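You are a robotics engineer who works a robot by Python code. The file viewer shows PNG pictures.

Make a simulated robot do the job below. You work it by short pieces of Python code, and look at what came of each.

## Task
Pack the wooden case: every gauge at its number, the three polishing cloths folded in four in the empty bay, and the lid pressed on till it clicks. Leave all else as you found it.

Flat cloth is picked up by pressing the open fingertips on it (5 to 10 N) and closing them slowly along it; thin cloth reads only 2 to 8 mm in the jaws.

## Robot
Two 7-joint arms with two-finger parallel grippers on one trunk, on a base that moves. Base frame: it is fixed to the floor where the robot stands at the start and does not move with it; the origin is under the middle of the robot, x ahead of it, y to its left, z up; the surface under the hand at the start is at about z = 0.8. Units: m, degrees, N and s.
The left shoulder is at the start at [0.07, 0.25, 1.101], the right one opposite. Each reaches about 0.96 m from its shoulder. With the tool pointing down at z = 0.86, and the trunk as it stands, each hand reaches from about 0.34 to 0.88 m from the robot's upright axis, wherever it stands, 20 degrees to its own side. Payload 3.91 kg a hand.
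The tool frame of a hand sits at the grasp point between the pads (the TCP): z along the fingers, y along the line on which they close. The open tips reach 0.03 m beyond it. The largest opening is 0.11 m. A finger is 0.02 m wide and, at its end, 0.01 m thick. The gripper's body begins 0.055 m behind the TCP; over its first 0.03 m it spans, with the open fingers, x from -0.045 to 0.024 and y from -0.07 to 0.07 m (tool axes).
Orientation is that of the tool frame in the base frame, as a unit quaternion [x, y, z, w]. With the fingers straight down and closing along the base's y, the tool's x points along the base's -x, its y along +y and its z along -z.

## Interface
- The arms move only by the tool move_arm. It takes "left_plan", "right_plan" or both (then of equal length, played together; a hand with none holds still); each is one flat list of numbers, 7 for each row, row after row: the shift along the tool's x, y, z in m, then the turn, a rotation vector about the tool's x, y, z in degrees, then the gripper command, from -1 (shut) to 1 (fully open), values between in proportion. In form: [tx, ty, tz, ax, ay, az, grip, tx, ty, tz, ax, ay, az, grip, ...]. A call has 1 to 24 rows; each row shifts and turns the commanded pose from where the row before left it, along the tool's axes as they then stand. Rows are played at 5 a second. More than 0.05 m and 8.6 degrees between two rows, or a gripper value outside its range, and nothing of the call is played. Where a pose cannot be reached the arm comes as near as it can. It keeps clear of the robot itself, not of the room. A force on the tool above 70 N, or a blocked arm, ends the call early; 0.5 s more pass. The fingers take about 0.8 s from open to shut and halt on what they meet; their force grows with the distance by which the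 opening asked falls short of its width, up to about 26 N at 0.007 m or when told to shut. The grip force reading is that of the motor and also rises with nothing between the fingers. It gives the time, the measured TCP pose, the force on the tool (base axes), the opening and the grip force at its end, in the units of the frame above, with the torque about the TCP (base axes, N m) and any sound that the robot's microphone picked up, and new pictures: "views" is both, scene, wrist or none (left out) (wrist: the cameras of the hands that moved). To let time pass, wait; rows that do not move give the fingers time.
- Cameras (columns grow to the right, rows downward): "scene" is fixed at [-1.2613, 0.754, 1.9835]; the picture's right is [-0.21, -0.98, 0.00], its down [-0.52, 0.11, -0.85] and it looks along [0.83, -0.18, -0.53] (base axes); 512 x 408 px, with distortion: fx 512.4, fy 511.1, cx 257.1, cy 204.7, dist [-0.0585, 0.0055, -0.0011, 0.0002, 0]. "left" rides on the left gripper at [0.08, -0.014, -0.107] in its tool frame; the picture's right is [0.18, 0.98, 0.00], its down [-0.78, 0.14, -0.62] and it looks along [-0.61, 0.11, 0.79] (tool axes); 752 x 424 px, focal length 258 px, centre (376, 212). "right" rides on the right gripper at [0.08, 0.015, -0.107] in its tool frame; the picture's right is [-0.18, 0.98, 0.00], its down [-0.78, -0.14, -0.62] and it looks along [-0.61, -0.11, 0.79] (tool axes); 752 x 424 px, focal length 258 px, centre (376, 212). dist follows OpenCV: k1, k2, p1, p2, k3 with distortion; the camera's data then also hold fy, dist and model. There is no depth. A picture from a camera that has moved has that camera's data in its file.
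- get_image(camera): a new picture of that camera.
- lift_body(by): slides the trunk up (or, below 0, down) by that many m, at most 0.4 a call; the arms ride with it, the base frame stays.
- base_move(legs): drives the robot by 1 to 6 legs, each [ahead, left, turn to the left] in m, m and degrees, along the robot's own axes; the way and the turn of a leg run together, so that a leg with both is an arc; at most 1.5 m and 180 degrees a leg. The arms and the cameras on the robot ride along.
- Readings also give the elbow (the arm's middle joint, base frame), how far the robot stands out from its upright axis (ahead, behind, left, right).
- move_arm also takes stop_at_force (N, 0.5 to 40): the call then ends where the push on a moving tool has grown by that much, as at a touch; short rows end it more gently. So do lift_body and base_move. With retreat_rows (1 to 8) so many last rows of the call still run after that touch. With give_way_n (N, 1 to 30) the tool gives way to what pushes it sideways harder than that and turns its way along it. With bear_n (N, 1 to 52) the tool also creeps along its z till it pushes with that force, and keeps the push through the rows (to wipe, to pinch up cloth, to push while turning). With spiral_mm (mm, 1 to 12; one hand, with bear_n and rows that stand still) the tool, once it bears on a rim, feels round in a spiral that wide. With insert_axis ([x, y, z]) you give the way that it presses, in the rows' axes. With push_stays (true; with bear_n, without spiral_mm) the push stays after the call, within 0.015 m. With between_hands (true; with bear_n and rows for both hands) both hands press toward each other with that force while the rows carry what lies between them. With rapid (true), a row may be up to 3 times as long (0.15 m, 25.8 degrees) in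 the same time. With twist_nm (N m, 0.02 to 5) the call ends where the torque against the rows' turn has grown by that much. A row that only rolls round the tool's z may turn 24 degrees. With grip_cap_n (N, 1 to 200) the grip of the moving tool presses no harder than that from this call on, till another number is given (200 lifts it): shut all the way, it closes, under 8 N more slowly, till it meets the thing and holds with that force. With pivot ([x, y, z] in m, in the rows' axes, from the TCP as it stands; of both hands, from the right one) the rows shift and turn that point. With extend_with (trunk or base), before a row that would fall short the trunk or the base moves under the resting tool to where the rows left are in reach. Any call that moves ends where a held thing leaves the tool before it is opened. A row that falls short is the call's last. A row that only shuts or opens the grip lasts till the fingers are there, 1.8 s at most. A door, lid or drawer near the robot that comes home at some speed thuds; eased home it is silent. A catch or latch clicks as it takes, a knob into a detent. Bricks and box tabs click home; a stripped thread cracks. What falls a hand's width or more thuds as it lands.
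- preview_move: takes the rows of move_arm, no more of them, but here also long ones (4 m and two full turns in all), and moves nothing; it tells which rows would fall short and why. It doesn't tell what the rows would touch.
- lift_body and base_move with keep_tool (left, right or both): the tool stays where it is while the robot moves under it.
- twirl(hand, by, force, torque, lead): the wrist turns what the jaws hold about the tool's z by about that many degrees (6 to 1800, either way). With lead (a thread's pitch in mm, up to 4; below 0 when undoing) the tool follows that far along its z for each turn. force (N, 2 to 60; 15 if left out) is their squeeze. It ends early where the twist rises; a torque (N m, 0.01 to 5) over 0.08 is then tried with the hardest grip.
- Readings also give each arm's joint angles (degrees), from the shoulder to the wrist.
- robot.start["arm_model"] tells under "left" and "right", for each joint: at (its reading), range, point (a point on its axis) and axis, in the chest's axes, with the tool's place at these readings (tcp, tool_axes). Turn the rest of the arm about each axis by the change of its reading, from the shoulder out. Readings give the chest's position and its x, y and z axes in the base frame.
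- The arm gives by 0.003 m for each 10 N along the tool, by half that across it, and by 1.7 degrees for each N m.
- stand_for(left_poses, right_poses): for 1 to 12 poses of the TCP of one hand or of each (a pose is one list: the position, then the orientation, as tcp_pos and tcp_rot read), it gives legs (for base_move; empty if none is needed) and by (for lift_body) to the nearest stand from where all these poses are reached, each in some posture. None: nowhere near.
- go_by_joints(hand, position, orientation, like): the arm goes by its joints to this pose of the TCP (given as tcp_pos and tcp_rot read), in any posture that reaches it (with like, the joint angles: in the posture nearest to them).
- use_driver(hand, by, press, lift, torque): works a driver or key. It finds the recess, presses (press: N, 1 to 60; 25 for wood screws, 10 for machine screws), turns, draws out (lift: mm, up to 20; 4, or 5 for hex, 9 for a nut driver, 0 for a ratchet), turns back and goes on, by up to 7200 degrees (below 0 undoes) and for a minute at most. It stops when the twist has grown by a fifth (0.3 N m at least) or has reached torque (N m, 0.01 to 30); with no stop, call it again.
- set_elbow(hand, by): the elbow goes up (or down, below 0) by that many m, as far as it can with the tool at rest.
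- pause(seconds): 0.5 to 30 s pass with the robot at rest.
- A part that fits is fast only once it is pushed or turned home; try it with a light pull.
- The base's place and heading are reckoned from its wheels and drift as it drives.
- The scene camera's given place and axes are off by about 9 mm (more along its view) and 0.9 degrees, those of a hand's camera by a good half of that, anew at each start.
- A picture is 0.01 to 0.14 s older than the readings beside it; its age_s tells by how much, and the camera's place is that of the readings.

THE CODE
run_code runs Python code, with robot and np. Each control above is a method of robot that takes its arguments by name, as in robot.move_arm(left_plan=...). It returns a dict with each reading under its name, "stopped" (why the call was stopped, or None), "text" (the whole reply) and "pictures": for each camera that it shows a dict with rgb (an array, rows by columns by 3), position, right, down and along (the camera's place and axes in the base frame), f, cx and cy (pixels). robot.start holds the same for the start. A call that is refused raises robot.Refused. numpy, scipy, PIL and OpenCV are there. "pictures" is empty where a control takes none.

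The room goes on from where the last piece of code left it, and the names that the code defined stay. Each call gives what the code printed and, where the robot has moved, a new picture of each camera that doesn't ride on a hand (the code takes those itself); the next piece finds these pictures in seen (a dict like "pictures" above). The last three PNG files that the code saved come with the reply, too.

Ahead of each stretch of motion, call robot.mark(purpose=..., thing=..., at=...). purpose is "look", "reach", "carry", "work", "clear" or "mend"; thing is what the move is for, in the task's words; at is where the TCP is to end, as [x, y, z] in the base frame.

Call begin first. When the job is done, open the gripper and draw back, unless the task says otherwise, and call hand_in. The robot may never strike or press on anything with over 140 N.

Request:
begin()

```text
The code runs in /workdir/runs/start0.
clock: 0.0
left_tcp_pos: [0.0783, 0.6819, 1.0507]
left_tcp_rot: [-0.002, 1.0, -0.003, -0.001]
left_wrist_force: [0.0, 0.0, 0.0]
left_wrist_torque: [0.0, 0.0, 0.0]
left_opening: 0.11
left_grip_force: 0.2
left_joint angles: [113.1, 30.1, 69.5, 113.9, 68.3, 89.7, 32.7]
left_elbow: [0.3772, 0.4671, 1.2391]
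right_tcp_pos: [0.4206, 0.0139, 1.0784]
right_tcp_rot: [-0.004, 1.0, -0.001, -0.002]
right_wrist_force: [0.0, 0.0, 0.0]
right_wrist_torque: [0.0, 0.0, 0.0]
right_opening: 0.11
right_grip_force: 0.1
right_joint angles: [108.2, 18.0, -81.9, 111.5, 111.3, -96.0, 95.4]
right_elbow: [0.4359, -0.3548, 1.224]
trunk travel left (down, up): [-0.536, 0.404]
robot x, y, heading: [0.0017, -0.0027, 0.0]
stands out: [0.51, 0.29, 0.75, 0.42]
chest position: [0.0034, 0.0018, 1.1002]
chest axes: [[1.0, 0.0, -0.0031], [0.0, 1.0, -0.0016], [0.0031, 0.0016, 1.0]]
at 0 s; pictures: scene
```

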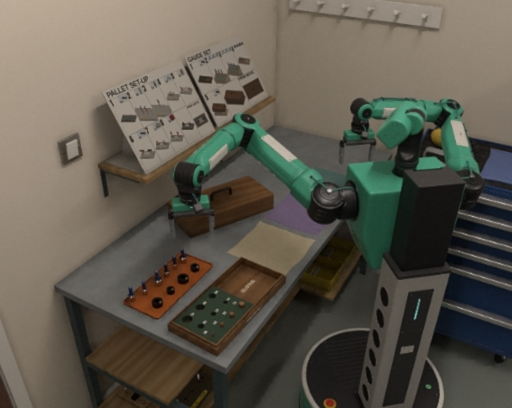

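```python
from PIL import Image
import cv2, json
print(robot.start.keys())
print(robot.start['text'] if 'text' in robot.start else '')
print(robot.start['arm_model'])
P={}
for c in ['scene','left','right']:
    r=robot.get_image(camera=c)
    print(r.keys())
    p=r['pictures'][c]; P[c]=p
    print(c,{k:v for k,v in p.items() if k!='rgb'})
    im=Image.fromarray(p['rgb'])
    im.resize((im.width*2,im.height*2),Image.LANCZOS).save(c+'.png')
```

```text
dict_keys(['stopped', 'text', 'clock', 'left_tcp_pos', 'left_tcp_rot', 'left_wrist_force', 'left_wrist_torque', 'left_opening', 'left_grip_force', 'left_joint angles', 'left_elbow', 'right_tcp_pos', 'right_tcp_rot', 'right_wrist_force', 'right_wrist_torque', 'right_opening', 'right_grip_force', 'right_joint angles', 'right_elbow', 'trunk travel left (down, up)', 'robot x, y, heading', 'stands out', 'chest position', 'chest axes', 'pictures', 'arm_model'])
clock: 0.0
left_tcp_pos: [0.0783, 0.6819, 1.0507]
left_tcp_rot: [-0.002, 1.0, -0.003, -0.001]
left_wrist_force: [0.0, 0.0, 0.0]
left_wrist_torque: [0.0, 0.0, 0.0]
left_opening: 0.11
left_grip_force: 0.2
left_joint angles: [113.1, 30.1, 69.5, 113.9, 68.3, 89.7, 32.7]
left_elbow: [0.3772, 0.4671, 1.2391]
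right_tcp_pos: [0.4206, 0.0139, 1.0784]
right_tcp_rot: [-0.004, 1.0, -0.001, -0.002]
right_wrist_force: [0.0, 0.0, 0.0]
right_wrist_torque: [0.0, 0.0, 0.0]
right_opening: 0.11
right_grip_force: 0.1
right_joint angles: [108.2, 18.0, -81.9, 111.5, 111.3, -96.0, 95.4]
right_elbow: [0.4359, -0.3548, 1.224]
trunk travel left (down, up): [-0.536, 0.404]
robot x, y, heading: [0.0017, -0.0027, 0.0]
stands out: [0.51, 0.29, 0.75, 0.42]
chest position: [0.0034, 0.0018, 1.1002]
chest axes: [[1.0, 0.0, -0.0031], [0.0, 1.0, -0.0016], [0.0031, 0.0016, 1.0]]
{'left': {'at': [113.08, 30.13, 69.46, 113.91, 68.29, 89.66, 32.71], 'range': [[-66.0, 170.0], [-23.0, 147.0], [-147.0, 147.0], [2.0, 144.0], [-164.0, 164.0], [-115.0, 115.0], [-172.0, 172.0]], 'point': [[0.0665, 0.1727, 0.0008], [0.0665, 0.2483, 0.0009], [0.1619, 0.3084, 0.042], [0.373, 0.465, 0.1406], [0.283, 0.5443, 0.1465], [0.0708, 0.6794, 0.1433], [0.071, 0.6792, 0.0883]], 'axis': [[0.0, -1.0, -0.0016], [-0.3949, -0.0015, 0.9187], [-0.7946, -0.5014, -0.3424], [-0.208, -0.3049, 0.9294], [0.8435, -0.5369, 0.0126], [-0.537, -0.8436, 0.001], [-0.0051, 0.0044, 1.0]], 'slides': [False, False, False, False, False, False, False], 'tcp': [0.0717, 0.6786, -0.0467], 'tool_axes': [[-1.0, -0.004, -0.0051], [-0.004, 1.0, -0.0044], [0.0051, -0.0044, -1.0]]}, 'right': {'at': [108.24, 18.02, -81.91, 111.53, 111.31, -96.04, 95.36], 'range': [[-66.0, 170.0], [-23.0, 147.0], [-147.0, 147.0], [2.0, 144.0], [-164.0, 164.0], [-115.0, 115.0], [-172.0, 172.0]], 'point': [[0.0665, -0.1761, 0.0003], [0.0665, -0.2517, 0.0001], [0.1748, -0.2889, 0.0361], [0.4324, -0.3568, 0.1248], [0.4389, -0.2386, 0.1445], [0.4131, 0.0103, 0.1711], [0.4133, 0.0104, 0.1161]], 'axis': [[0.0, -1.0, -0.0016], [0.3159, 0.0015, -0.9488], [0.9023, -0.3097, 0.3], [-0.3541, -0.1353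, 0.9254], [-0.1022, 0.9892, 0.1055], [0.9947, 0.1025, 0.003], [0.0029, 0.0006, -1.0]], 'slides': [False, False, False, False, False, False, False], 'tcp': [0.4137, 0.0104, -0.0189], 'tool_axes': [[-1.0, -0.0091, -0.0029], [-0.0091, 1.0, 0.0005], [0.0029, 0.0006, -1.0]]}}
dict_keys(['stopped', 'text', 'taken', 'pictures'])
scene {'position': array([-1.2613,  0.754 ,  1.9835]), 'right': array([-0.2067, -0.9784,  0.    ]), 'down': array([-0.518 ,  0.1094, -0.8483]), 'along': array([ 0.83  , -0.1753, -0.5295]), 'f': 512.4, 'cx': 257.1, 'cy': 204.7, 'fy': 511.1, 'dist': array([-0.0585,  0.0055, -0.0011,  0.0002,  0.    ]), 'model': 'radial', 'age_s': 0.085}
dict_keys(['stopped', 'text', 'taken', 'pictures'])
left {'position': array([-0.0014,  0.6684,  1.1588]), 'right': array([-0.1833,  0.9831, -0.0061]), 'down': array([0.7757, 0.1484, 0.6134]), 'along': array([ 0.6039,  0.1077, -0.7897]), 'f': 257.6, 'cx': 376.0, 'cy': 212.0, 'age_s': 0.111}
dict_keys(['stopped', 'text', 'taken', 'pictures'])
right {'position': array([0.3401, 0.028 , 1.1864]), 'right': array([ 0.1681,  0.9858, -0.0021]), 'down': array([ 0.779 , -0.1315,  0.613 ]), 'along': array([ 0.604 , -0.1047, -0.7901]), 'f': 257.6, 'cx': 376.0, 'cy': 212.0, 'age_s': 0.094}
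at 0 s; pictures: scene.png, left.png, right.png
```

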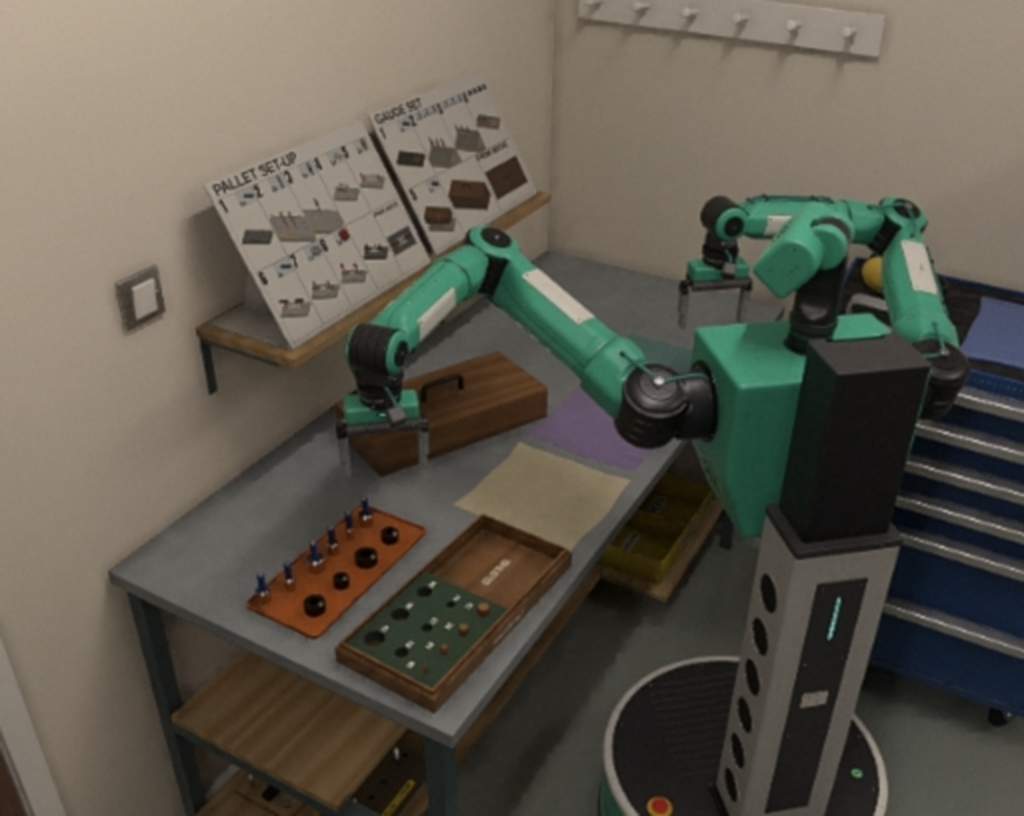

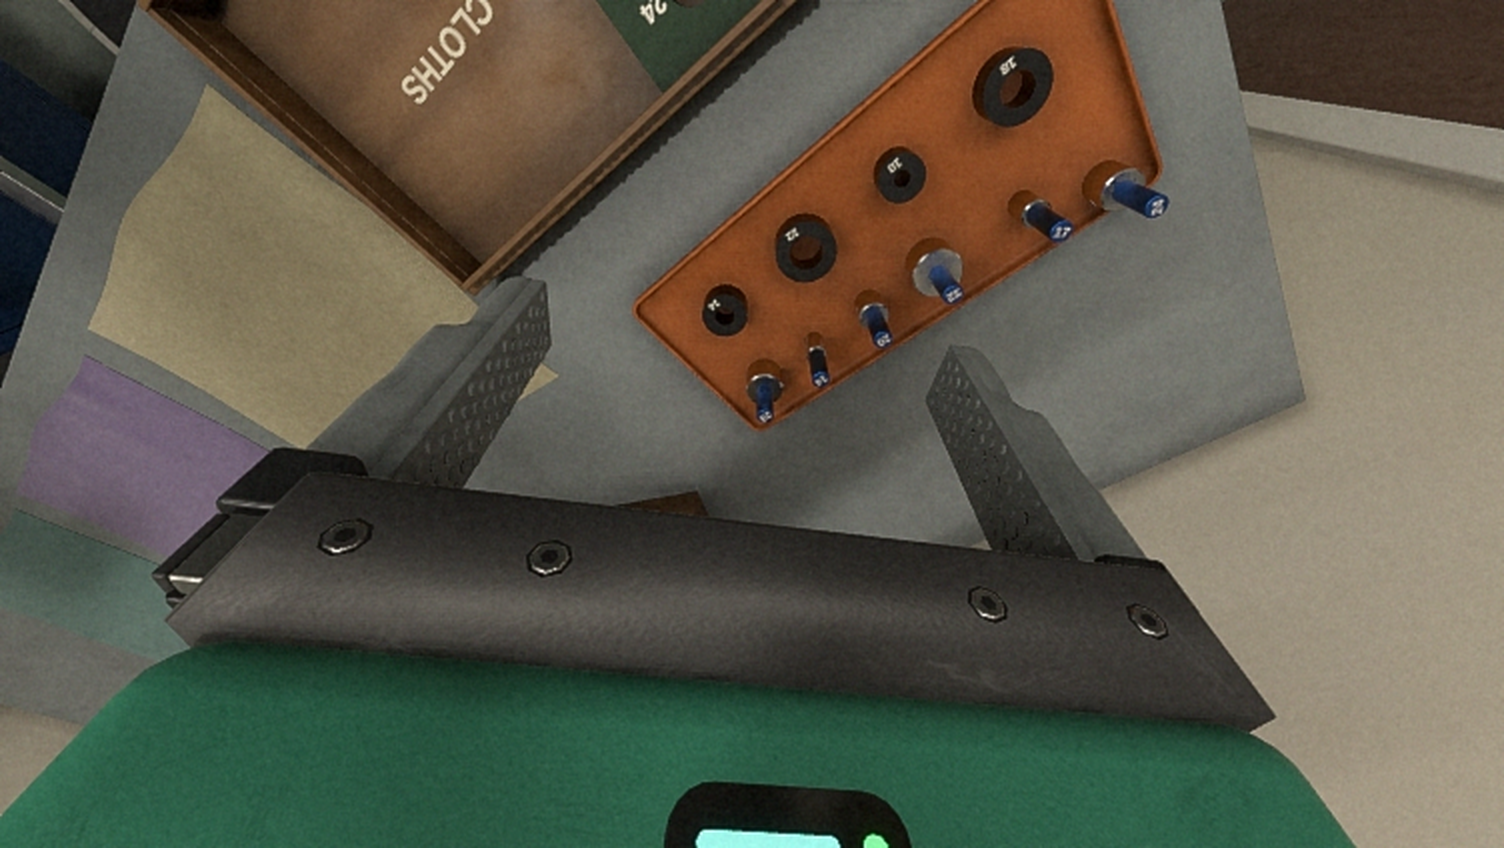

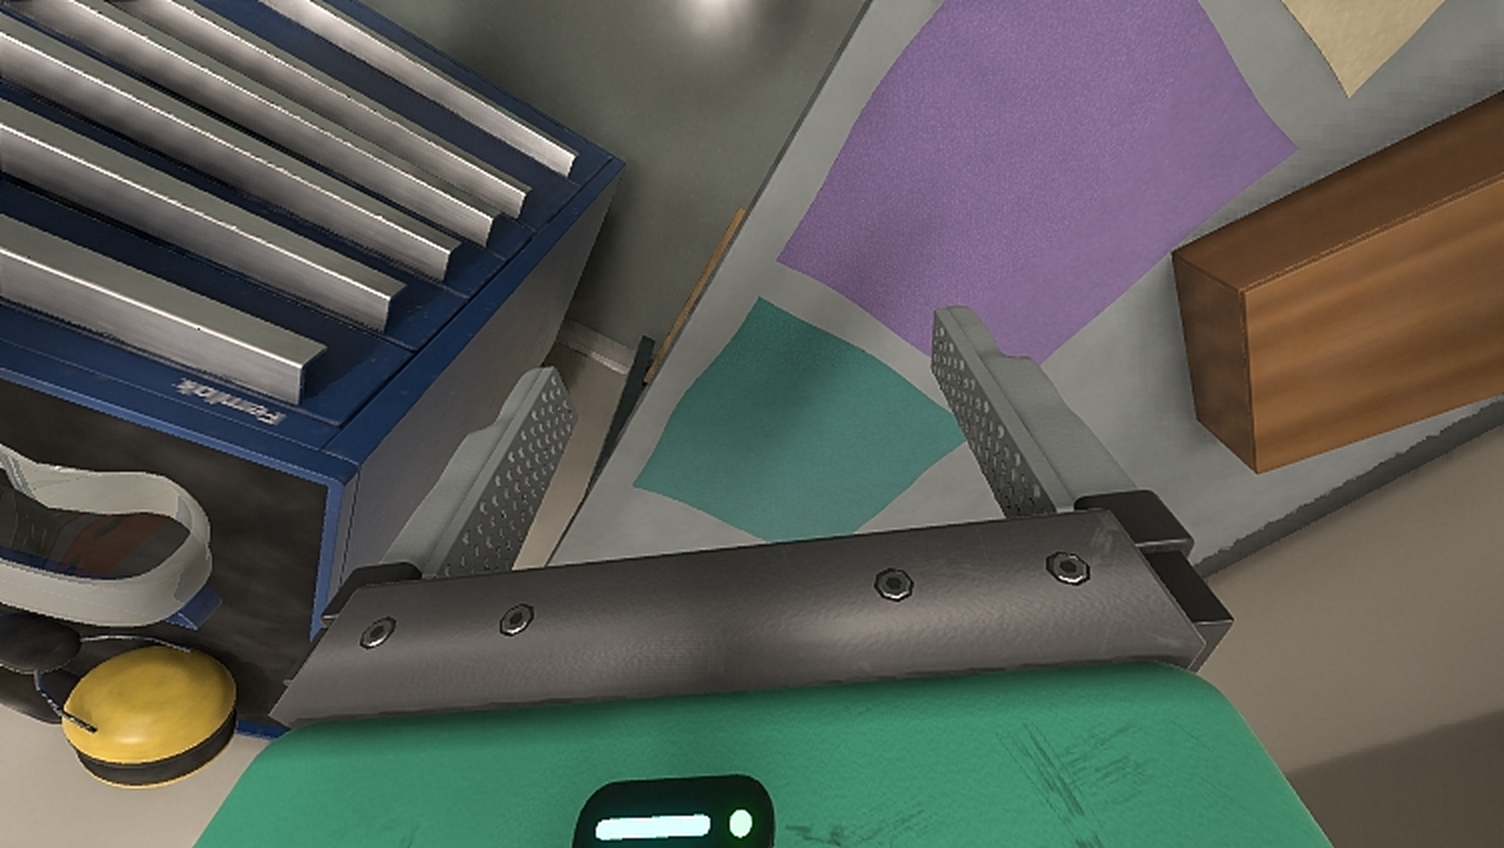

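```python
from scipy.spatial.transform import Rotation as Rot
from PIL import ImageDraw
def proj(p,X):
    X=np.atleast_2d(np.array(X,float))
    d=X-np.array(p['position'])
    x=d@np.array(p['right']); y=d@np.array(p['down']); z=d@np.array(p['along'])
    z=np.where(z>1e-4,z,1e-4)
    x=x/z;y=y/z
    if 'dist' in p:
        k1,k2,p1,p2,k3=p['dist']; r2=x*x+y*y
        rad=1+k1*r2+k2*r2**2+k3*r2**3
        x,y=x*rad+2*p1*x*y+p2*(r2+2*x*x), y*rad+p1*(r2+2*y*y)+2*p2*x*y
    return np.stack([p['cx']+p['f']*x,p['cy']+p.get('fy',p['f'])*y],-1)
def ray(p,u,v):
    if 'dist' in p:
        K=np.array([[p['f'],0,p['cx']],[0,p.get('fy',p['f']),p['cy']],[0,0,1]])
        x,y=cv2.undistortPoints(np.array([[[u,v]]],float),K,np.array(p['dist']))[0,0]
    else:
        x=(u-p['cx'])/p['f'];y=(v-p['cy'])/p['f']
    d=np.array(p['along'])+x*np.array(p['right'])+y*np.array(p['down'])
    return np.array(p['position']),d/np.linalg.norm(d)
def onz(p,u,v,z):
    o,d=ray(p,u,v); return o+d*(z-o[2])/d[2]
def tri(obs):
    A=np.zeros((3,3));b=np.zeros(3);rs=[]
    for p,u,v in obs:
        o,d=ray(p,u,v);M=np.eye(3)-np.outer(d,d);A+=M;b+=M@o;rs.append((o,M))
    X=np.linalg.solve(A,b)
    return X,[np.linalg.norm(M@(X-o)) for o,M in rs]
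def topview(p,z,x0,x1,y0,y1,res=0.001,grid=0.1,name=None):
    # x to the right, y up
    xs=np.arange(x0,x1,res);ys=np.arange(y1,y0,-res)
    X,Y=np.meshgrid(xs,ys)
    uv=proj(p,np.stack([X.ravel(),Y.ravel(),np.full(X.size,z)],-1)).astype(np.float32)
    img=cv2.remap(p['rgb'],uv[:,0].reshape(X.shape),uv[:,1].reshape(X.shape),cv2.INTER_CUBIC)
    im=Image.fromarray(img)
    if grid:
        d=ImageDraw.Draw(im)
        for gx in np.arange(np.ceil(x0/grid)*grid,x1,grid):
            for gy in np.arange(np.ceil(y0/grid)*grid,y1,grid):
                u=(gx-x0)/res;v=(y1-gy)/res
                d.line([u-4,v,u+4,v],fill=(255,255,0));d.line([u,v-4,u,v+4],fill=(255,255,0))
            d.text(((gx-x0)/res+2,2),'%.2f'%gx,fill=(255,255,0))
        for gy in np.arange(np.ceil(y0/grid)*grid,y1,grid):
            d.text((2,(y1-gy)/res-10),'%.2f'%gy,fill=(255,255,0))
    if name: im.save(name)
    return im
def crop(p,u0,v0,u1,v1,s=4,name=None):
    im=Image.fromarray(p['rgb']).crop((u0,v0,u1,v1)).resize(((u1-u0)*s,(v1-v0)*s),Image.BICUBIC)
    if name: im.save(name)
    return im
topview(P['scene'],0.8,-0.5,1.4,-0.4,1.2,0.0015,name='a.png')
topview(P['left'],0.8,-0.5,1.0,-0.1,1.2,0.0012,name='b.png')
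crop(P['scene'],90,30,290,190,7,'c.png')
P0=dict(P)
```

```text
at 0 s; pictures: a.png, b.png, c.png
```

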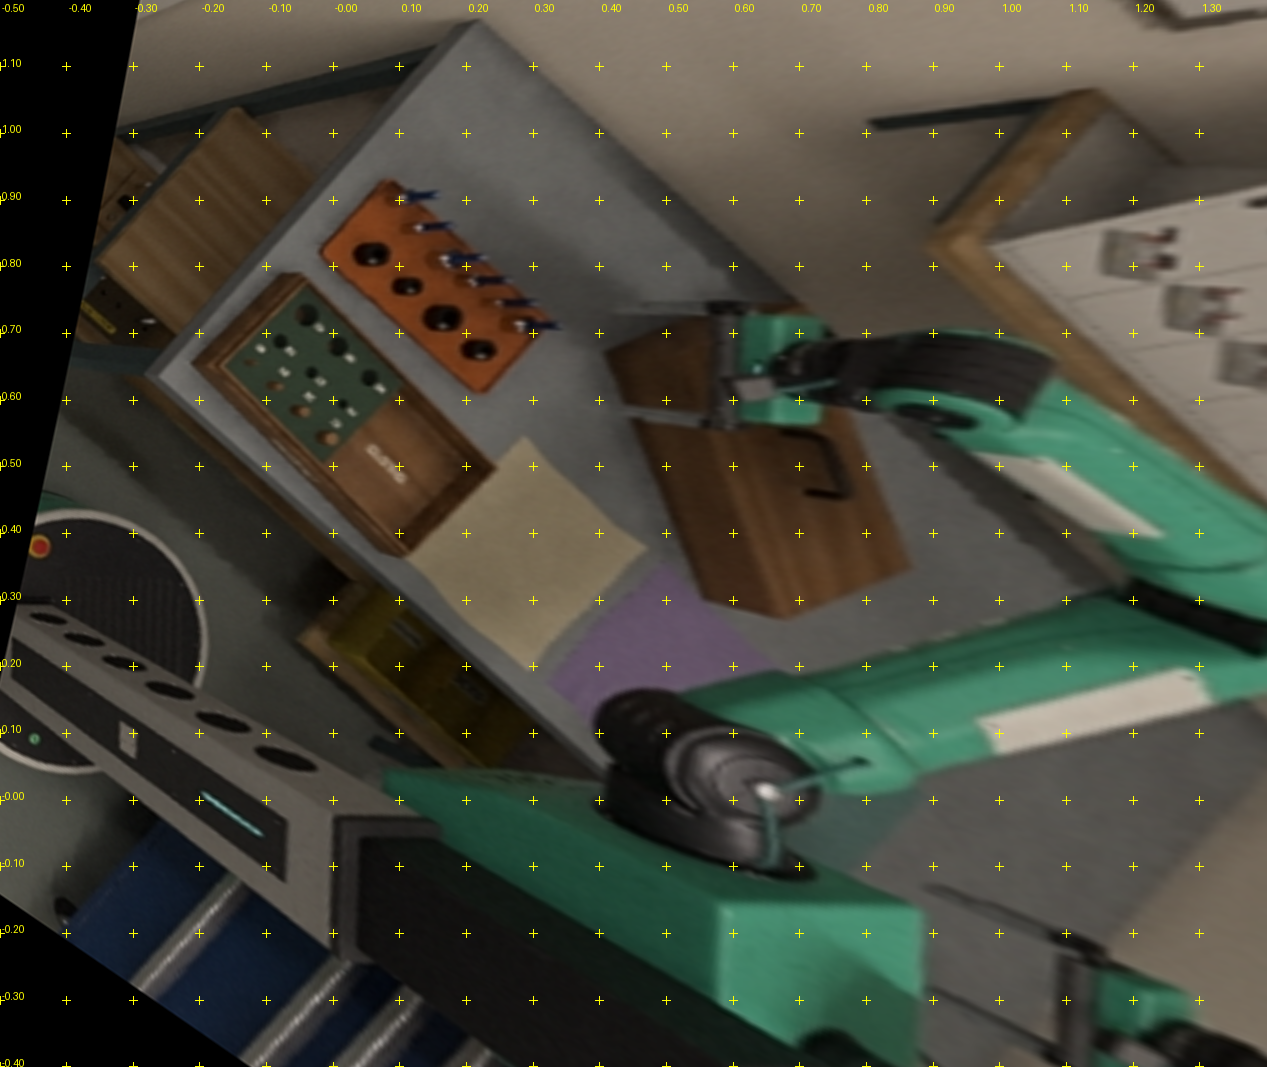

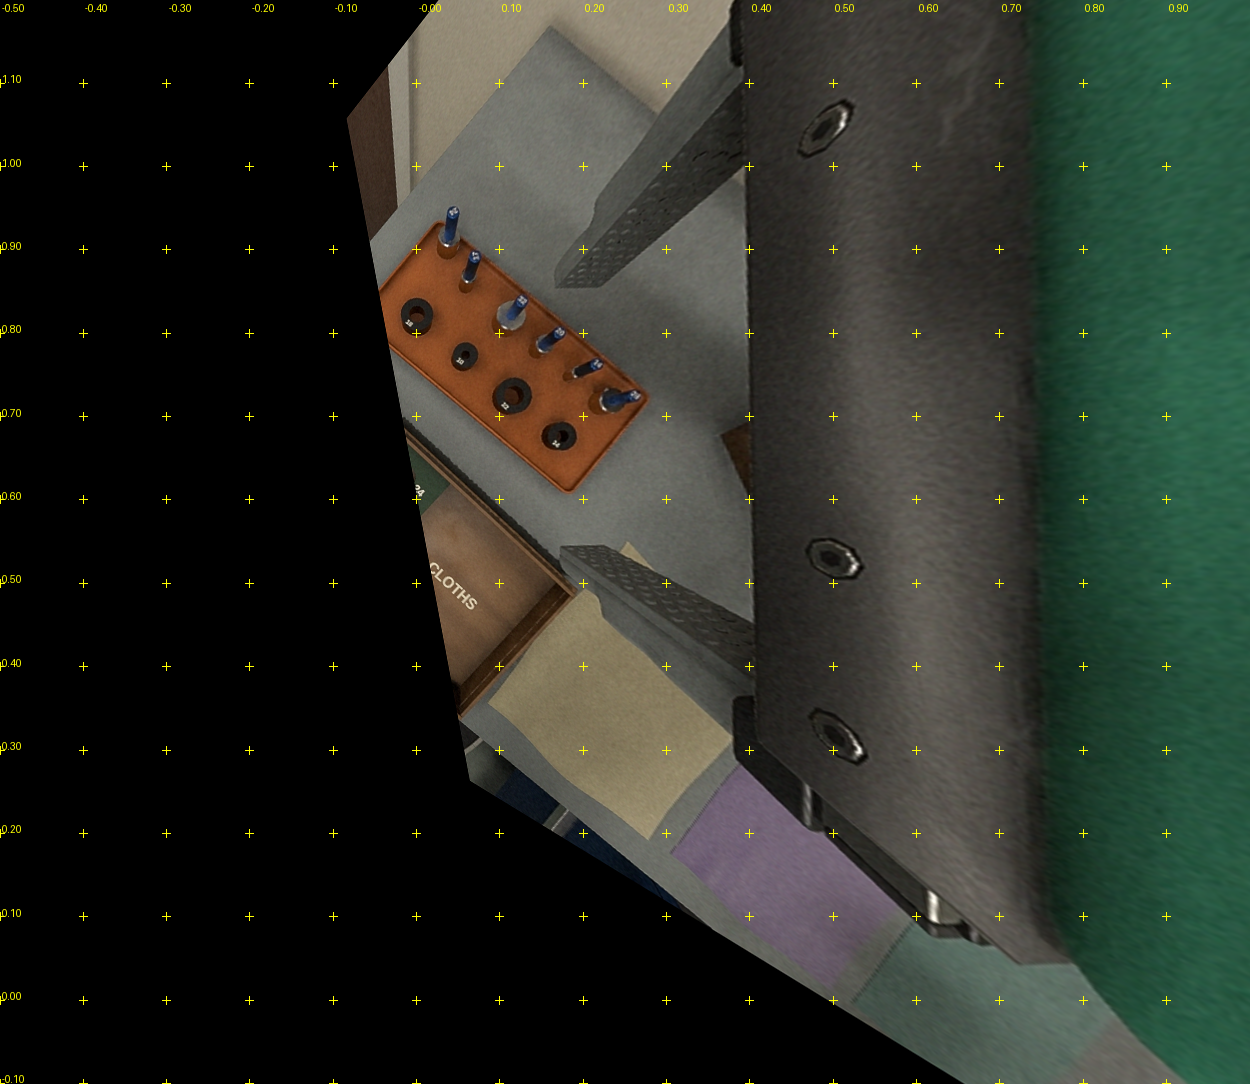

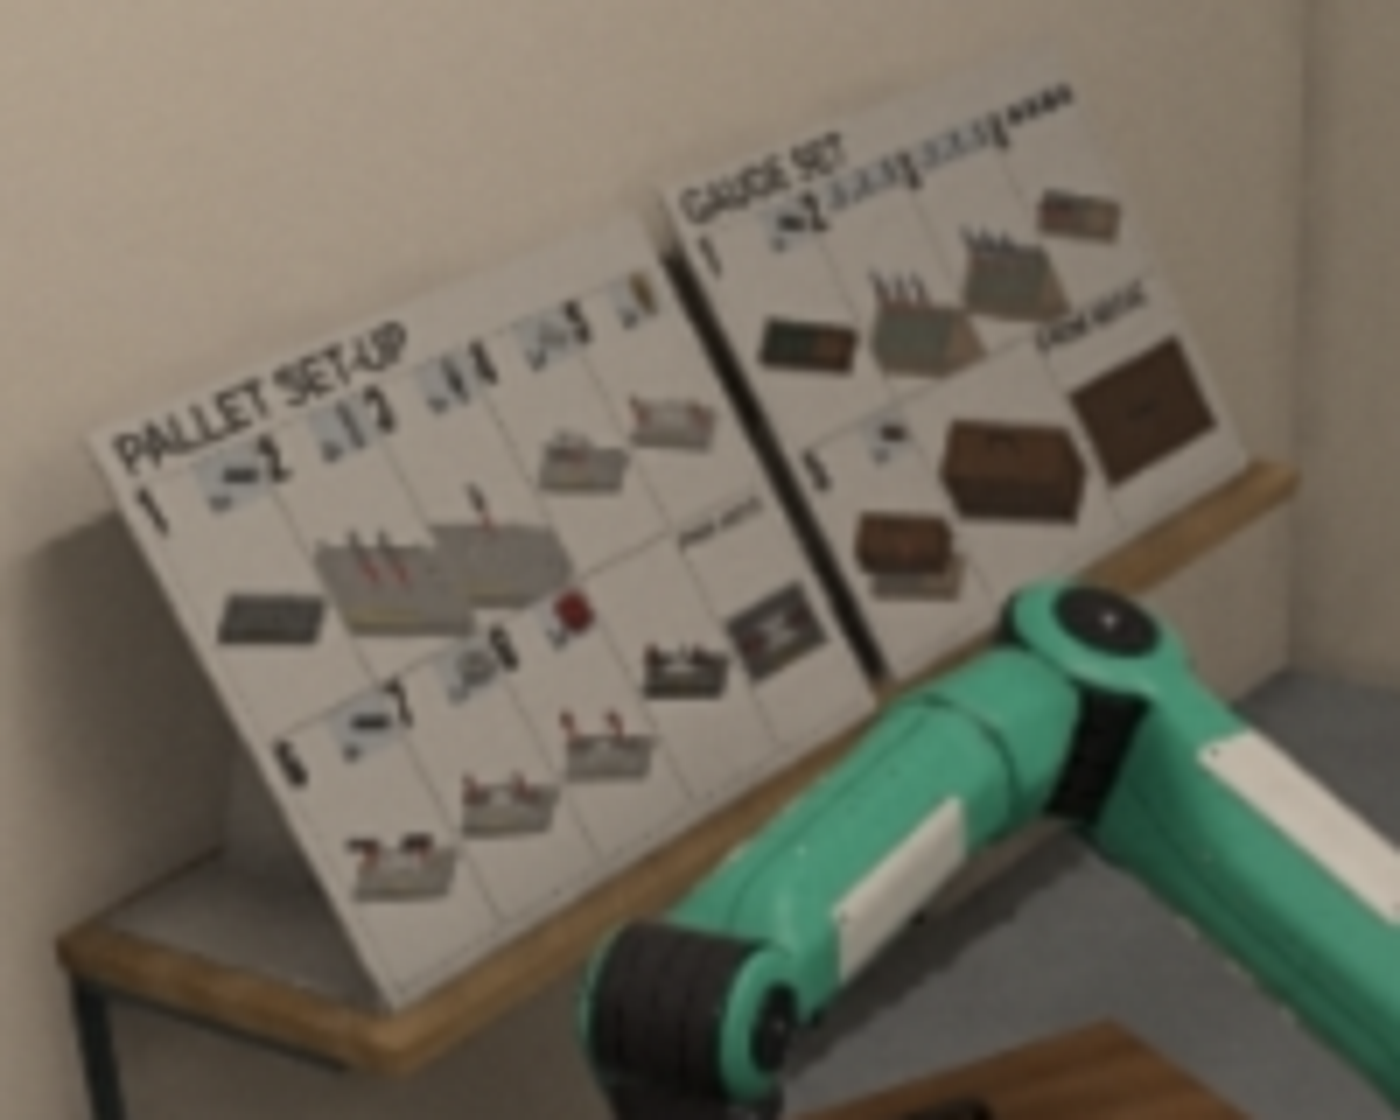

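```python
crop(P['left'],300,0,600,230,5,'a.png')
crop(P['scene'],110,225,310,365,7,'b.png')
topview(P['right'],0.8,0.1,1.2,-0.4,0.8,0.001,name='c.png')
```

```text
at 0 s; pictures: a.png, b.png, c.png
```

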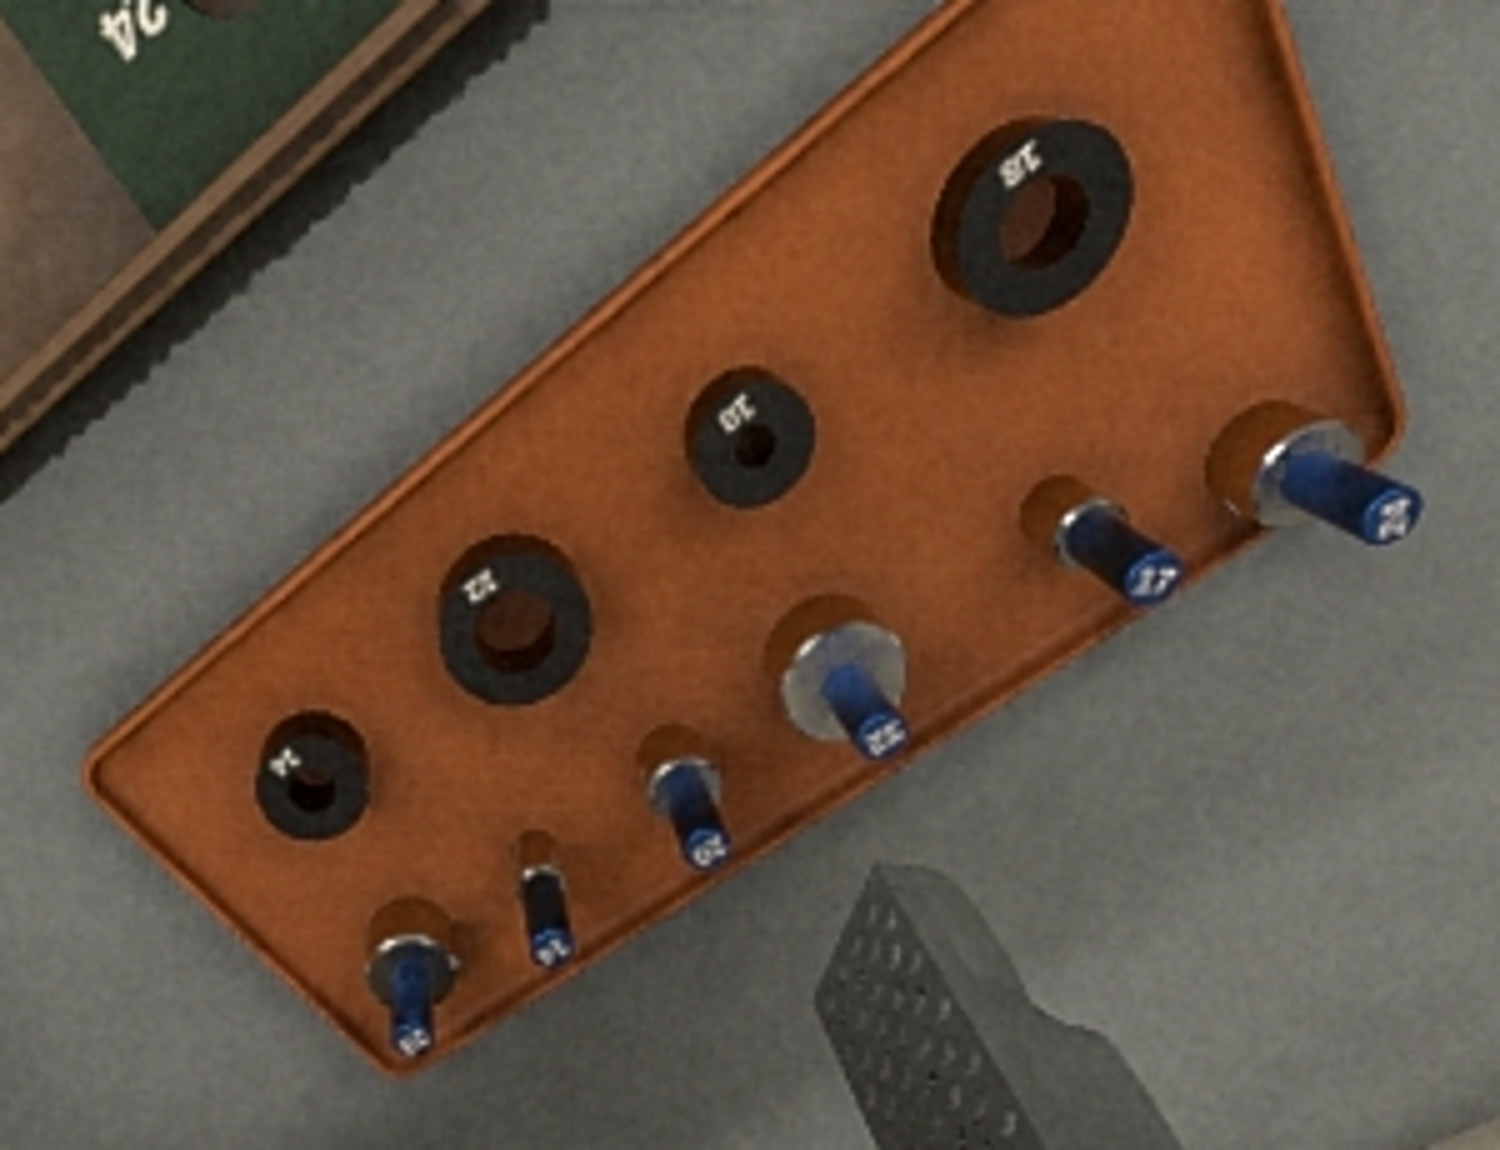

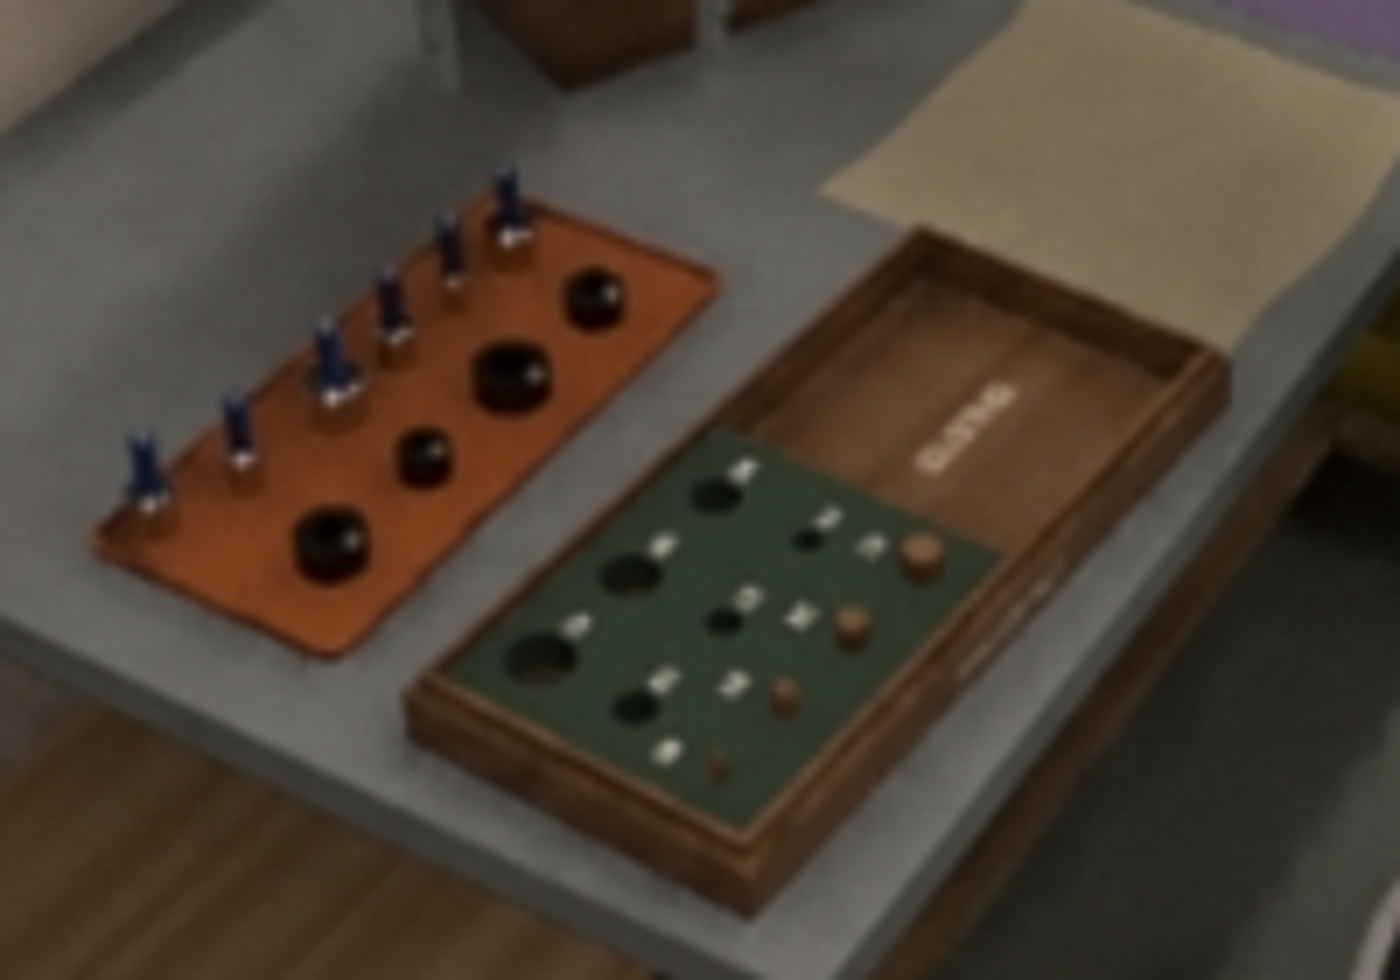

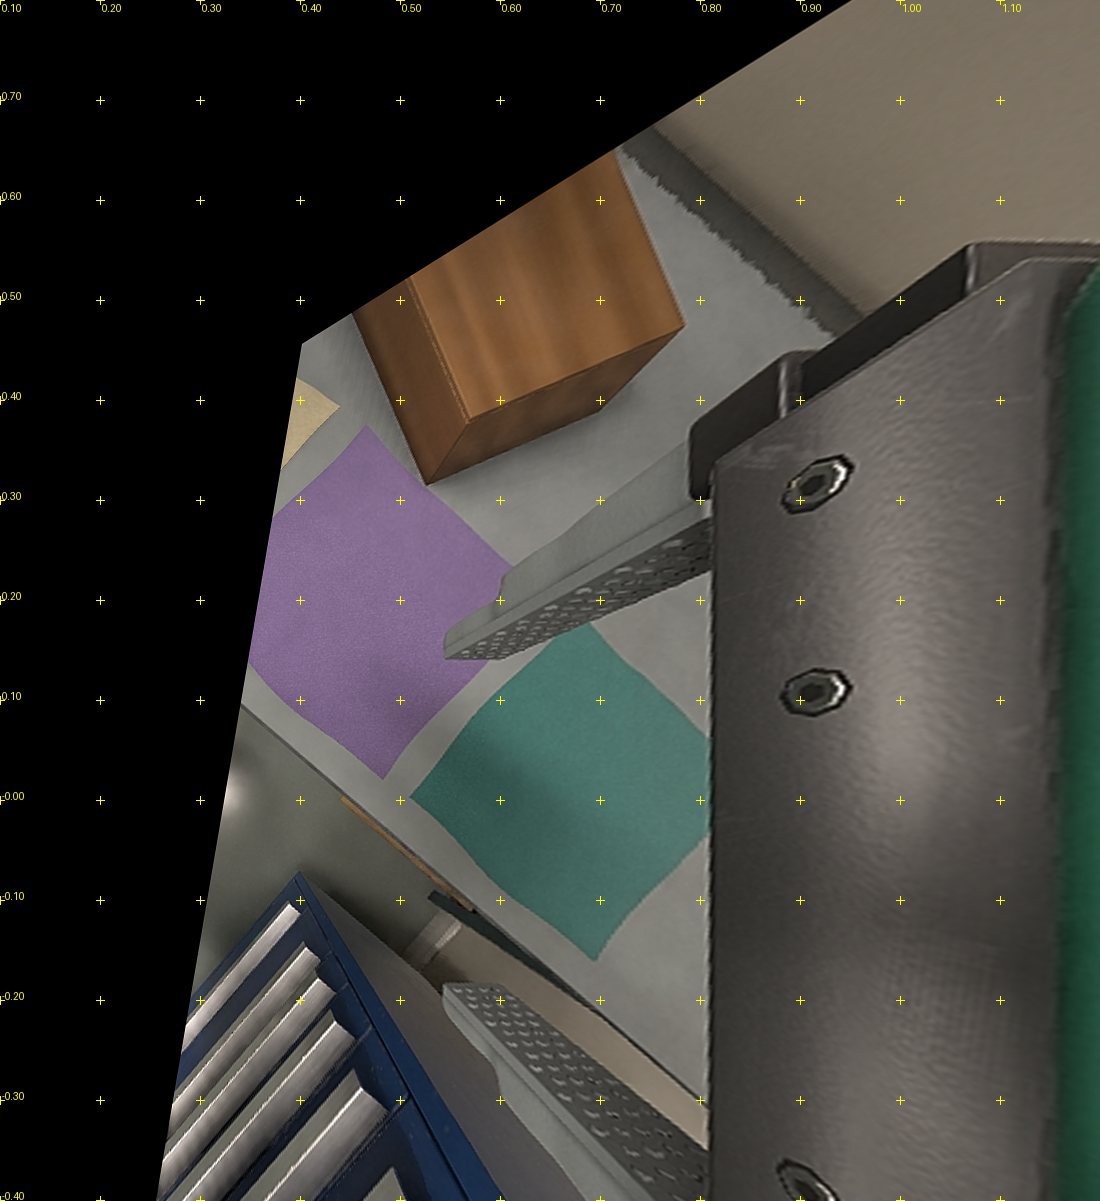

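```python
from scipy.optimize import least_squares
AM=robot.start['arm_model']
def fk(hand,q,full=False):
    m=AM[hand];R=np.eye(3);t=np.zeros(3);pts=[]
    for i in range(7):
        a=np.array(m['axis'][i]);a/=np.linalg.norm(a);p=np.array(m['point'][i])
        pts.append(R@p+t)
        Ri=Rot.from_rotvec(a*np.radians(q[i]-m['at'][i])).as_matrix()
        t=R@(p-Ri@p)+t;R=R@Ri
    pos=R@np.array(m['tcp'])+t;Rt=R@np.array(m['tool_axes']).T
    return (pos,Rt,pts) if full else (pos,Rt)
def Rdown(yaw):
    return (Rot.from_euler('z',yaw,degrees=True)*Rot.from_quat([0,1,0,0])).as_matrix()
def ik(hand,pos,R,head,q0=None,base=(0,0),cz=1.1):
    Rc=Rot.from_euler('z',head,degrees=True).as_matrix()
    pc=Rc.T@(np.array(pos)-np.array([base[0],base[1],cz]));Rr=Rc.T@R
    rg=np.array(AM[hand]['range']);q0=np.array(AM[hand]['at']) if q0 is None else q0
    def f(q):
        p,Rt=fk(hand,q)
        return np.r_[(p-pc)*1000,Rot.from_matrix(Rt@Rr.T).as_rotvec()*300,(q-q0)*0.01]
    s=least_squares(f,np.clip(q0,rg[:,0]+1,rg[:,1]-1),bounds=(rg[:,0],rg[:,1]))
    return s.x,np.linalg.norm(s.fun[:6])
A0=np.radians(-40);U=np.array([np.cos(A0),np.sin(A0),0]);V=np.array([-np.sin(A0),np.cos(A0),0]);Z=np.array([0,0,1.])
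def uv(u,v,z): return u*U+v*V+z*Z
def touv(X): X=np.array(X); return np.array([X@U,X@V,X[2]])
np.set_printoptions(precision=4,suppress=True,linewidth=160)
T=[('left',uv(-0.555,0.715,0.87),-40),('left',uv(-0.28,0.70,0.87),-40),('left',uv(-0.56,0.37,0.87),-40),('left',uv(-0.4,0.37,0.87),-40),
('left',uv(-0.14,0.457,0.83),-40),('right',uv(0.06,0.457,0.83),140),('right',uv(0.06,0.457,0.83),-40),('left',uv(0.41,0.457,0.83),-40),('right',uv(0.61,0.457,0.83),140),('right',uv(0.61,0.457,0.83),-40),
('left',uv(-0.22,0.42,0.84),50),('left',uv(0.06,0.75,0.92),-66),('left',uv(-0.385,0.425,0.95),-40)]
for head in [0,20,35,50]:
    print(head)
    for h,p,y in T:
        q,e=ik(h,p,Rdown(y),head);print(' ',h,touv(p),y,q.round(0),round(e,1))
```

```text
0
  left [-0.555  0.715  0.87 ] -40 [112.  61.  94.  69.  71.  72.  14.] 0.0
  left [-0.28  0.7   0.87] -40 [ 99.  22. 100. 105.  85.  74.  14.] 0.0
  left [-0.56  0.37  0.87] -40 [121.  70.  75. 110.  85.  73. -41.] 0.0
  left [-0.4   0.37  0.87] -40 [112.  52.  87. 136.  92.  70. -49.] 0.0
  left [-0.14   0.457  0.83 ] -40 [ 86.  -8. 108. 144. 105.  83.   3.] 31.8
  right [0.06  0.457 0.83 ] 140 [ 73. -23. -90.  81.  74. -92. -36.] 21.1
  right [0.06  0.457 0.83 ] -40 [ 73. -23. -90.  81.  74. -92. 144.] 21.2
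  left [0.41  0.457 0.83 ] -40 [105. -23. 147.  61.  51.  71. 121.] 139.0
  right [0.61  0.457 0.83 ] 140 [  86.    4.  -98.   44.   93.  -82. -100.] 0.0
  right [0.61  0.457 0.83 ] -40 [ 87.   4. -99.  44.  94. -81.  80.] 0.0
  left [-0.22  0.42  0.84] 50 [170.  40. 103. 144. 124.   2.  25.] 41.3
  left [0.06 0.75 0.92] -66 [ 96. -14.  96.  96.  85.  85.  32.] 0.0
  left [-0.385  0.425  0.95 ] -40 [118.  39.  75. 134.  76.  72. -33.] 0.0
20
  left [-0.555  0.715  0.87 ] -40 [ 96.  32. 101.  70.  80.  78.  19.] 0.0
  left [-0.28  0.7   0.87] -40 [ 94.  -6. 100.  99.  88.  80.  27.] 0.0
  left [-0.56  0.37  0.87] -40 [110.  39.  95. 119.  84.  67. -37.] 0.0
  left [-0.4   0.37  0.87] -40 [ 96.  15. 100. 142.  95.  78. -37.] 0.0
  left [-0.14   0.457  0.83 ] -40 [123. -23. 142. 142. 100.  44.  11.] 0.0
  right [0.06  0.457 0.83 ] 140 [  89.   -7. -102.   92.   89.  -79.  -21.] 0.0
  right [0.06  0.457 0.83 ] -40 [  88.   -7. -101.   92.   88.  -80.  159.] 0.0
  left [0.41  0.457 0.83 ] -40 [ 82. -23. 147.   2.  42.  92. 141.] 160.4
  right [0.61  0.457 0.83 ] 140 [ 87.  39. -98.  74.  91. -80. -86.] 0.0
  right [0.61  0.457 0.83 ] -40 [ 88.  39. -99.  74.  92. -80.  94.] 0.0
  left [-0.22  0.42  0.84] 50 [ 98. -23. 115. 144. 101.  72.  89.] 22.1
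  left [0.06 0.75 0.92] -66 [115. -23. 131.  80.  60.  67.  52.] 0.0
  left [-0.385  0.425  0.95 ] -40 [107.   5.  89. 137.  79.  77. -21.] 0.0
35
  left [-0.555  0.715  0.87 ] -40 [92. 14. 99. 64. 84. 82. 27.] 0.0
  left [-0.28  0.7   0.87] -40 [ 92. -22.  98.  89.  88.  82.  37.] 0.0
  left [-0.56  0.37  0.87] -40 [ 99.  14. 101. 121.  88.  74. -29.] 0.0
  left [-0.4   0.37  0.87] -40 [ 92. -13. 100. 140.  96.  82. -22.] 0.0
  left [-0.14   0.457  0.83 ] -40 [125. -23. 147. 130.  86.  47.  16.] 71.1
  right [0.06  0.457 0.83 ] 140 [  90.   10. -102.  104.   87.  -78.  -11.] 0.0
  right [0.06  0.457 0.83 ] -40 [ 87.  11. -99. 104.  85. -82. 169.] 0.0
  left [0.41  0.457 0.83 ] -40 [ 80. -23. 147.   2.  54.  90. 125.] 273.6
  right [0.61  0.457 0.83 ] 140 [  89.   64. -100.   88.   90.  -79.  -81.] 0.0
  right [0.61  0.457 0.83 ] -40 [  88.   64. -100.   88.   90.  -79.   99.] 0.0
  left [-0.22  0.42  0.84] 50 [128. -23. 147. 140.  93.  40.  95.] 11.5
  left [0.06 0.75 0.92] -66 [112. -23. 147.  53.  43.  72.  69.] 25.8
  left [-0.385  0.425  0.95 ] -40 [101. -19.  92. 134.  81.  84.  -9.] 0.0
50
  left [-0.555  0.715  0.87 ] -40 [89.  2. 97. 49. 86. 85. 39.] 0.0
  left [-0.28  0.7   0.87] -40 [112. -23. 137.  75.  57.  62.  55.] 0.0
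  left [-0.56  0.37  0.87] -40 [ 95.  -8. 101. 117.  90.  79. -18.] 0.0
  left [-0.4   0.37  0.87] -40 [121. -23. 130. 134.  84.  52.  -8.] 0.0
  left [-0.14   0.457  0.83 ] -40 [122. -23. 147. 116.  78.  57.  17.] 163.5
  right [0.06  0.457 0.83 ] 140 [  91.   28. -104.  116.   85.  -78.   -1.] 0.0
  right [0.06  0.457 0.83 ] -40 [  60.   26.  -70.  116.   68. -106.  172.] 0.0
  left [0.41  0.457 0.83 ] -40 [ 76. -23. 147.   2.  64.  89. 108.] 410.1
  right [0.61  0.457 0.83 ] 140 [  89.   89. -101.   98.   88.  -78.  -80.] 0.0
  right [0.61  0.457 0.83 ] -40 [  89.   89. -101.   98.   88.  -78.  100.] 0.0
  left [-0.22  0.42  0.84] 50 [126. -23. 147. 128.  82.  50.  96.] 99.3
  left [0.06 0.75 0.92] -66 [ 91. -23. 147.   2.  36.  92.  86.] 26.7
  left [-0.385  0.425  0.95 ] -40 [137. -23. 135. 126.  61.  51.  15.] 0.0
at 0 s; pictures: none, as the robot has not moved
```

```python
from scipy.spatial.transform import Slerp
from scipy.interpolate import PchipInterpolator
S=dict(robot.start); LOG=[]; SHOTS=[]
def upd(r):
    for k,v in r.items():
        if k not in('pictures',): S[k]=v
    return r
def pose(h): return np.array(S[h+'_tcp_pos'],float),Rot.from_quat(S[h+'_tcp_rot']).as_matrix()
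G={'left':0.11,'right':0.11}
def gcmd(w): return float(np.clip(2*w/0.11-1,-1,1))
def rows_from(p0,R0,poses):
    out=[];p,R=p0,R0
    for q,Q,w in poses:
        out.append(np.r_[R.T@(q-p),np.degrees(Rot.from_matrix(R.T@Q).as_rotvec()),gcmd(w)]);p,R=q,Q
    return np.array(out)
def dense(p0,R0,w0,wps,smooth=0.03):
    # waypoints (pos,R or None,w or None) -> dense rounded path
    ps=[np.array(p0,float)];Rs=[R0];ws=[w0]
    for wp in wps:
        wp=tuple(wp)+(None,)*(3-len(wp))
        ps.append(np.array(wp[0],float));Rs.append(Rs[-1] if wp[1] is None else wp[1]);ws.append(ws[-1] if wp[2] is None else wp[2])
    L=[0]
    for i in range(1,len(ps)):
        a=np.degrees(np.linalg.norm(Rot.from_matrix(Rs[i-1].T@Rs[i]).as_rotvec()))
        L.append(L[-1]+max(np.linalg.norm(ps[i]-ps[i-1]),a*0.05/8.6,1e-4))
    L=np.array(L);ps=np.array(ps);sl=Slerp(L,Rot.from_matrix(np.array(Rs)))
    def at(s):
        s=float(np.clip(s,0,L[-1]));h=min(smooth,s,L[-1]-s)
        ss=s+np.linspace(-h,h,9)
        p=np.array([np.interp(ss,L,ps[:,k]).mean() for k in range(3)])
        return p,sl(s).as_matrix(),float(np.interp(s,L,ws))
    return at,L[-1]
def profile(n):
    w=np.ones(n)
    if n>=3: w[0]=w[-1]=0.5
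    if n>=6: w[0]=w[-1]=0.35;w[1]=w[-2]=0.75
    return np.cumsum(w)/w.sum(),1/w.sum()
def nrows(L,step):
    n=1
    while profile(n)[1]*L>step: n+=1
    return n
def plan(spec,step=0.042,smooth=0.03,n=None,hold=0):
    D={h:dense(*pose(h),G[h],w,smooth) for h,w in spec.items()}
    n=n or max(nrows(L,step) for at,L in D.values())
    fr=profile(n)[0];out={};
    for h,(at,L) in D.items():
        ps=[at(f*L) for f in fr];ps+= [ps[-1]]*hold
        out[h]=(rows_from(*pose(h),ps),ps[-1][2])
    return out
def brief(h):
    p,R=pose(h)
    yaw=np.degrees(np.arctan2(-R[0,1],R[1,1]))
    print(h,'t=%.1f'%S['clock'],'xyz',p,'uv',touv(p),'yaw %.1f'%yaw,'zax',R[:,2].round(3),'open',S[h+'_opening'],'gf',S[h+'_grip_force'],'F',S[h+'_wrist_force'],'T',S[h+'_wrist_torque'],'q',S[h+'_joint angles'],'stopped:',S['stopped'])
def extra(r):
    keys=('clock','left_','right_','trunk','robot x','stands','chest')
    for l in r['text'].split('\n'):
        if not l.startswith(keys) or 'mean' in l: print('   >',l)
def run(rows,wend,quiet=False,**kw):
    n=len(next(iter(rows.values())));r=None
    nch=int(np.ceil(n/24));sz=int(np.ceil(n/nch))
    for i in range(0,n,sz):
        a={h+'_plan':[float(x) for x in rows[h][i:i+sz].ravel()] for h in rows}
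        r=upd(robot.move_arm(**a,**kw));LOG.append(r['text'])
        if not quiet: extra(r)
        if r['stopped']: break
    for h in rows:
        G[h]=wend[h]
        if not quiet: brief(h)
    return r
def go(spec,step=0.042,smooth=0.03,n=None,hold=0,quiet=False,**kw):
    pl=plan(spec,step,smooth,n,hold)
    return run({h:v[0] for h,v in pl.items()},{h:v[1] for h,v in pl.items()},quiet,**kw)
def prev(spec,**kw):
    pl=plan(spec,**kw)
    print(robot.preview_move(**{h+'_plan':[float(x) for x in v[0][:24].ravel()] for h,v in pl.items()})['text'])
def grip(ws,n=1,**kw):
    return run({h:np.tile(np.r_[np.zeros(6),gcmd(w)],(n,1)) for h,w in ws.items()},ws,**kw)
def shot(h,name=None,s=2):
    p=dict(robot.get_image(camera=h)['pictures'][h])
    if h!='scene':
        p['tp'],p['tR']=pose(h);p['open']=S[h+'_opening']
    p['cam']=h;p['id']=len(SHOTS);SHOTS.append(p)
    if name:
        im=Image.fromarray(p['rgb']);im.resize((im.width*s,im.height*s),Image.LANCZOS).save(name)
    return p
def mark(purpose,thing,at): robot.mark(purpose=purpose,thing=thing,at=[float(x) for x in at])
L0=shot('left');R0=shot('right');S0=shot('scene')
def c5(u,v): return (300+(u+.5)/5-.5,(v+.5)/5-.5)
tops={28:(1391,513),17:(1153,577),32:(882,737),20:(707,846),14:(550,947),24:(412,1040)}
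bases={28:(1268,462),17:(1060,515),32:(828,655),20:(675,760),14:(535,853),24:(410,942)}
for k in tops:
    b=onz(L0,*c5(*bases[k]),0.803)
    o,d=ray(L0,*c5(*tops[k]));t=((b-o)[:2]@d[:2])/(d[:2]@d[:2]);print(k,touv(b),touv(o+t*d))
for k,c in {18:(1043,218),10:(753,443),22:(515,628),14:(312,785)}.items(): print(k,touv(onz(L0,*c5(*c),0.82)))
print(L0['tR'].T@(L0['position']-L0['tp']),L0['tR'].T@np.array([L0['right'],L0['down'],L0['along']]).T)
```

```text
28 [-0.5527  0.7163  0.803 ] [-0.5535  0.7158  0.8533]
17 [-0.5067  0.6952  0.803 ] [-0.5069  0.6952  0.855 ]
32 [-0.4421  0.6906  0.803 ] [-0.441   0.6907  0.8567]
20 [-0.3924  0.6906  0.803 ] [-0.3917  0.6905  0.8553]
14 [-0.3425  0.6897  0.803 ] [-0.342   0.6895  0.8566]
24 [-0.292   0.6907  0.803 ] [-0.292   0.6907  0.8563]
18 [-0.5242  0.6233  0.82  ]
10 [-0.4522  0.6232  0.82  ]
22 [-0.3813  0.6233  0.82  ]
14 [-0.3101  0.6231  0.82  ]
[ 0.08   -0.0138 -0.1079] [[ 0.1794 -0.7751 -0.6059]
 [ 0.9838  0.1416  0.11  ]
 [ 0.0006 -0.6158  0.7878]]
at 0 s; pictures: none, as the robot has not moved
```

```python
RG=Rdown(-40)
mark('reach','plug gauge 32',uv(-0.442,0.6906,0.865))
go({'left':[(uv(-0.442,0.6906,0.945),RG,0.04)]})
L1=shot('left','a.png')
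```

```text
> left joints allow a turn about the tool's z of: [210.0, -160.0]
left t=2.8 xyz [0.1044 0.8117 0.9462] uv [-0.4418  0.6889  0.9462] yaw -40.0 zax [ 0.  0. -1.] open 0.0402 gf 0.1 F [-0.2, 0.0, 0.1] T [0.0, -0.03, 0.0] q [112.6, 41.6, 86.7, 92.6, 73.7, 77.7, 7.1] stopped: None
at 3 s; pictures: scene, a.png
```

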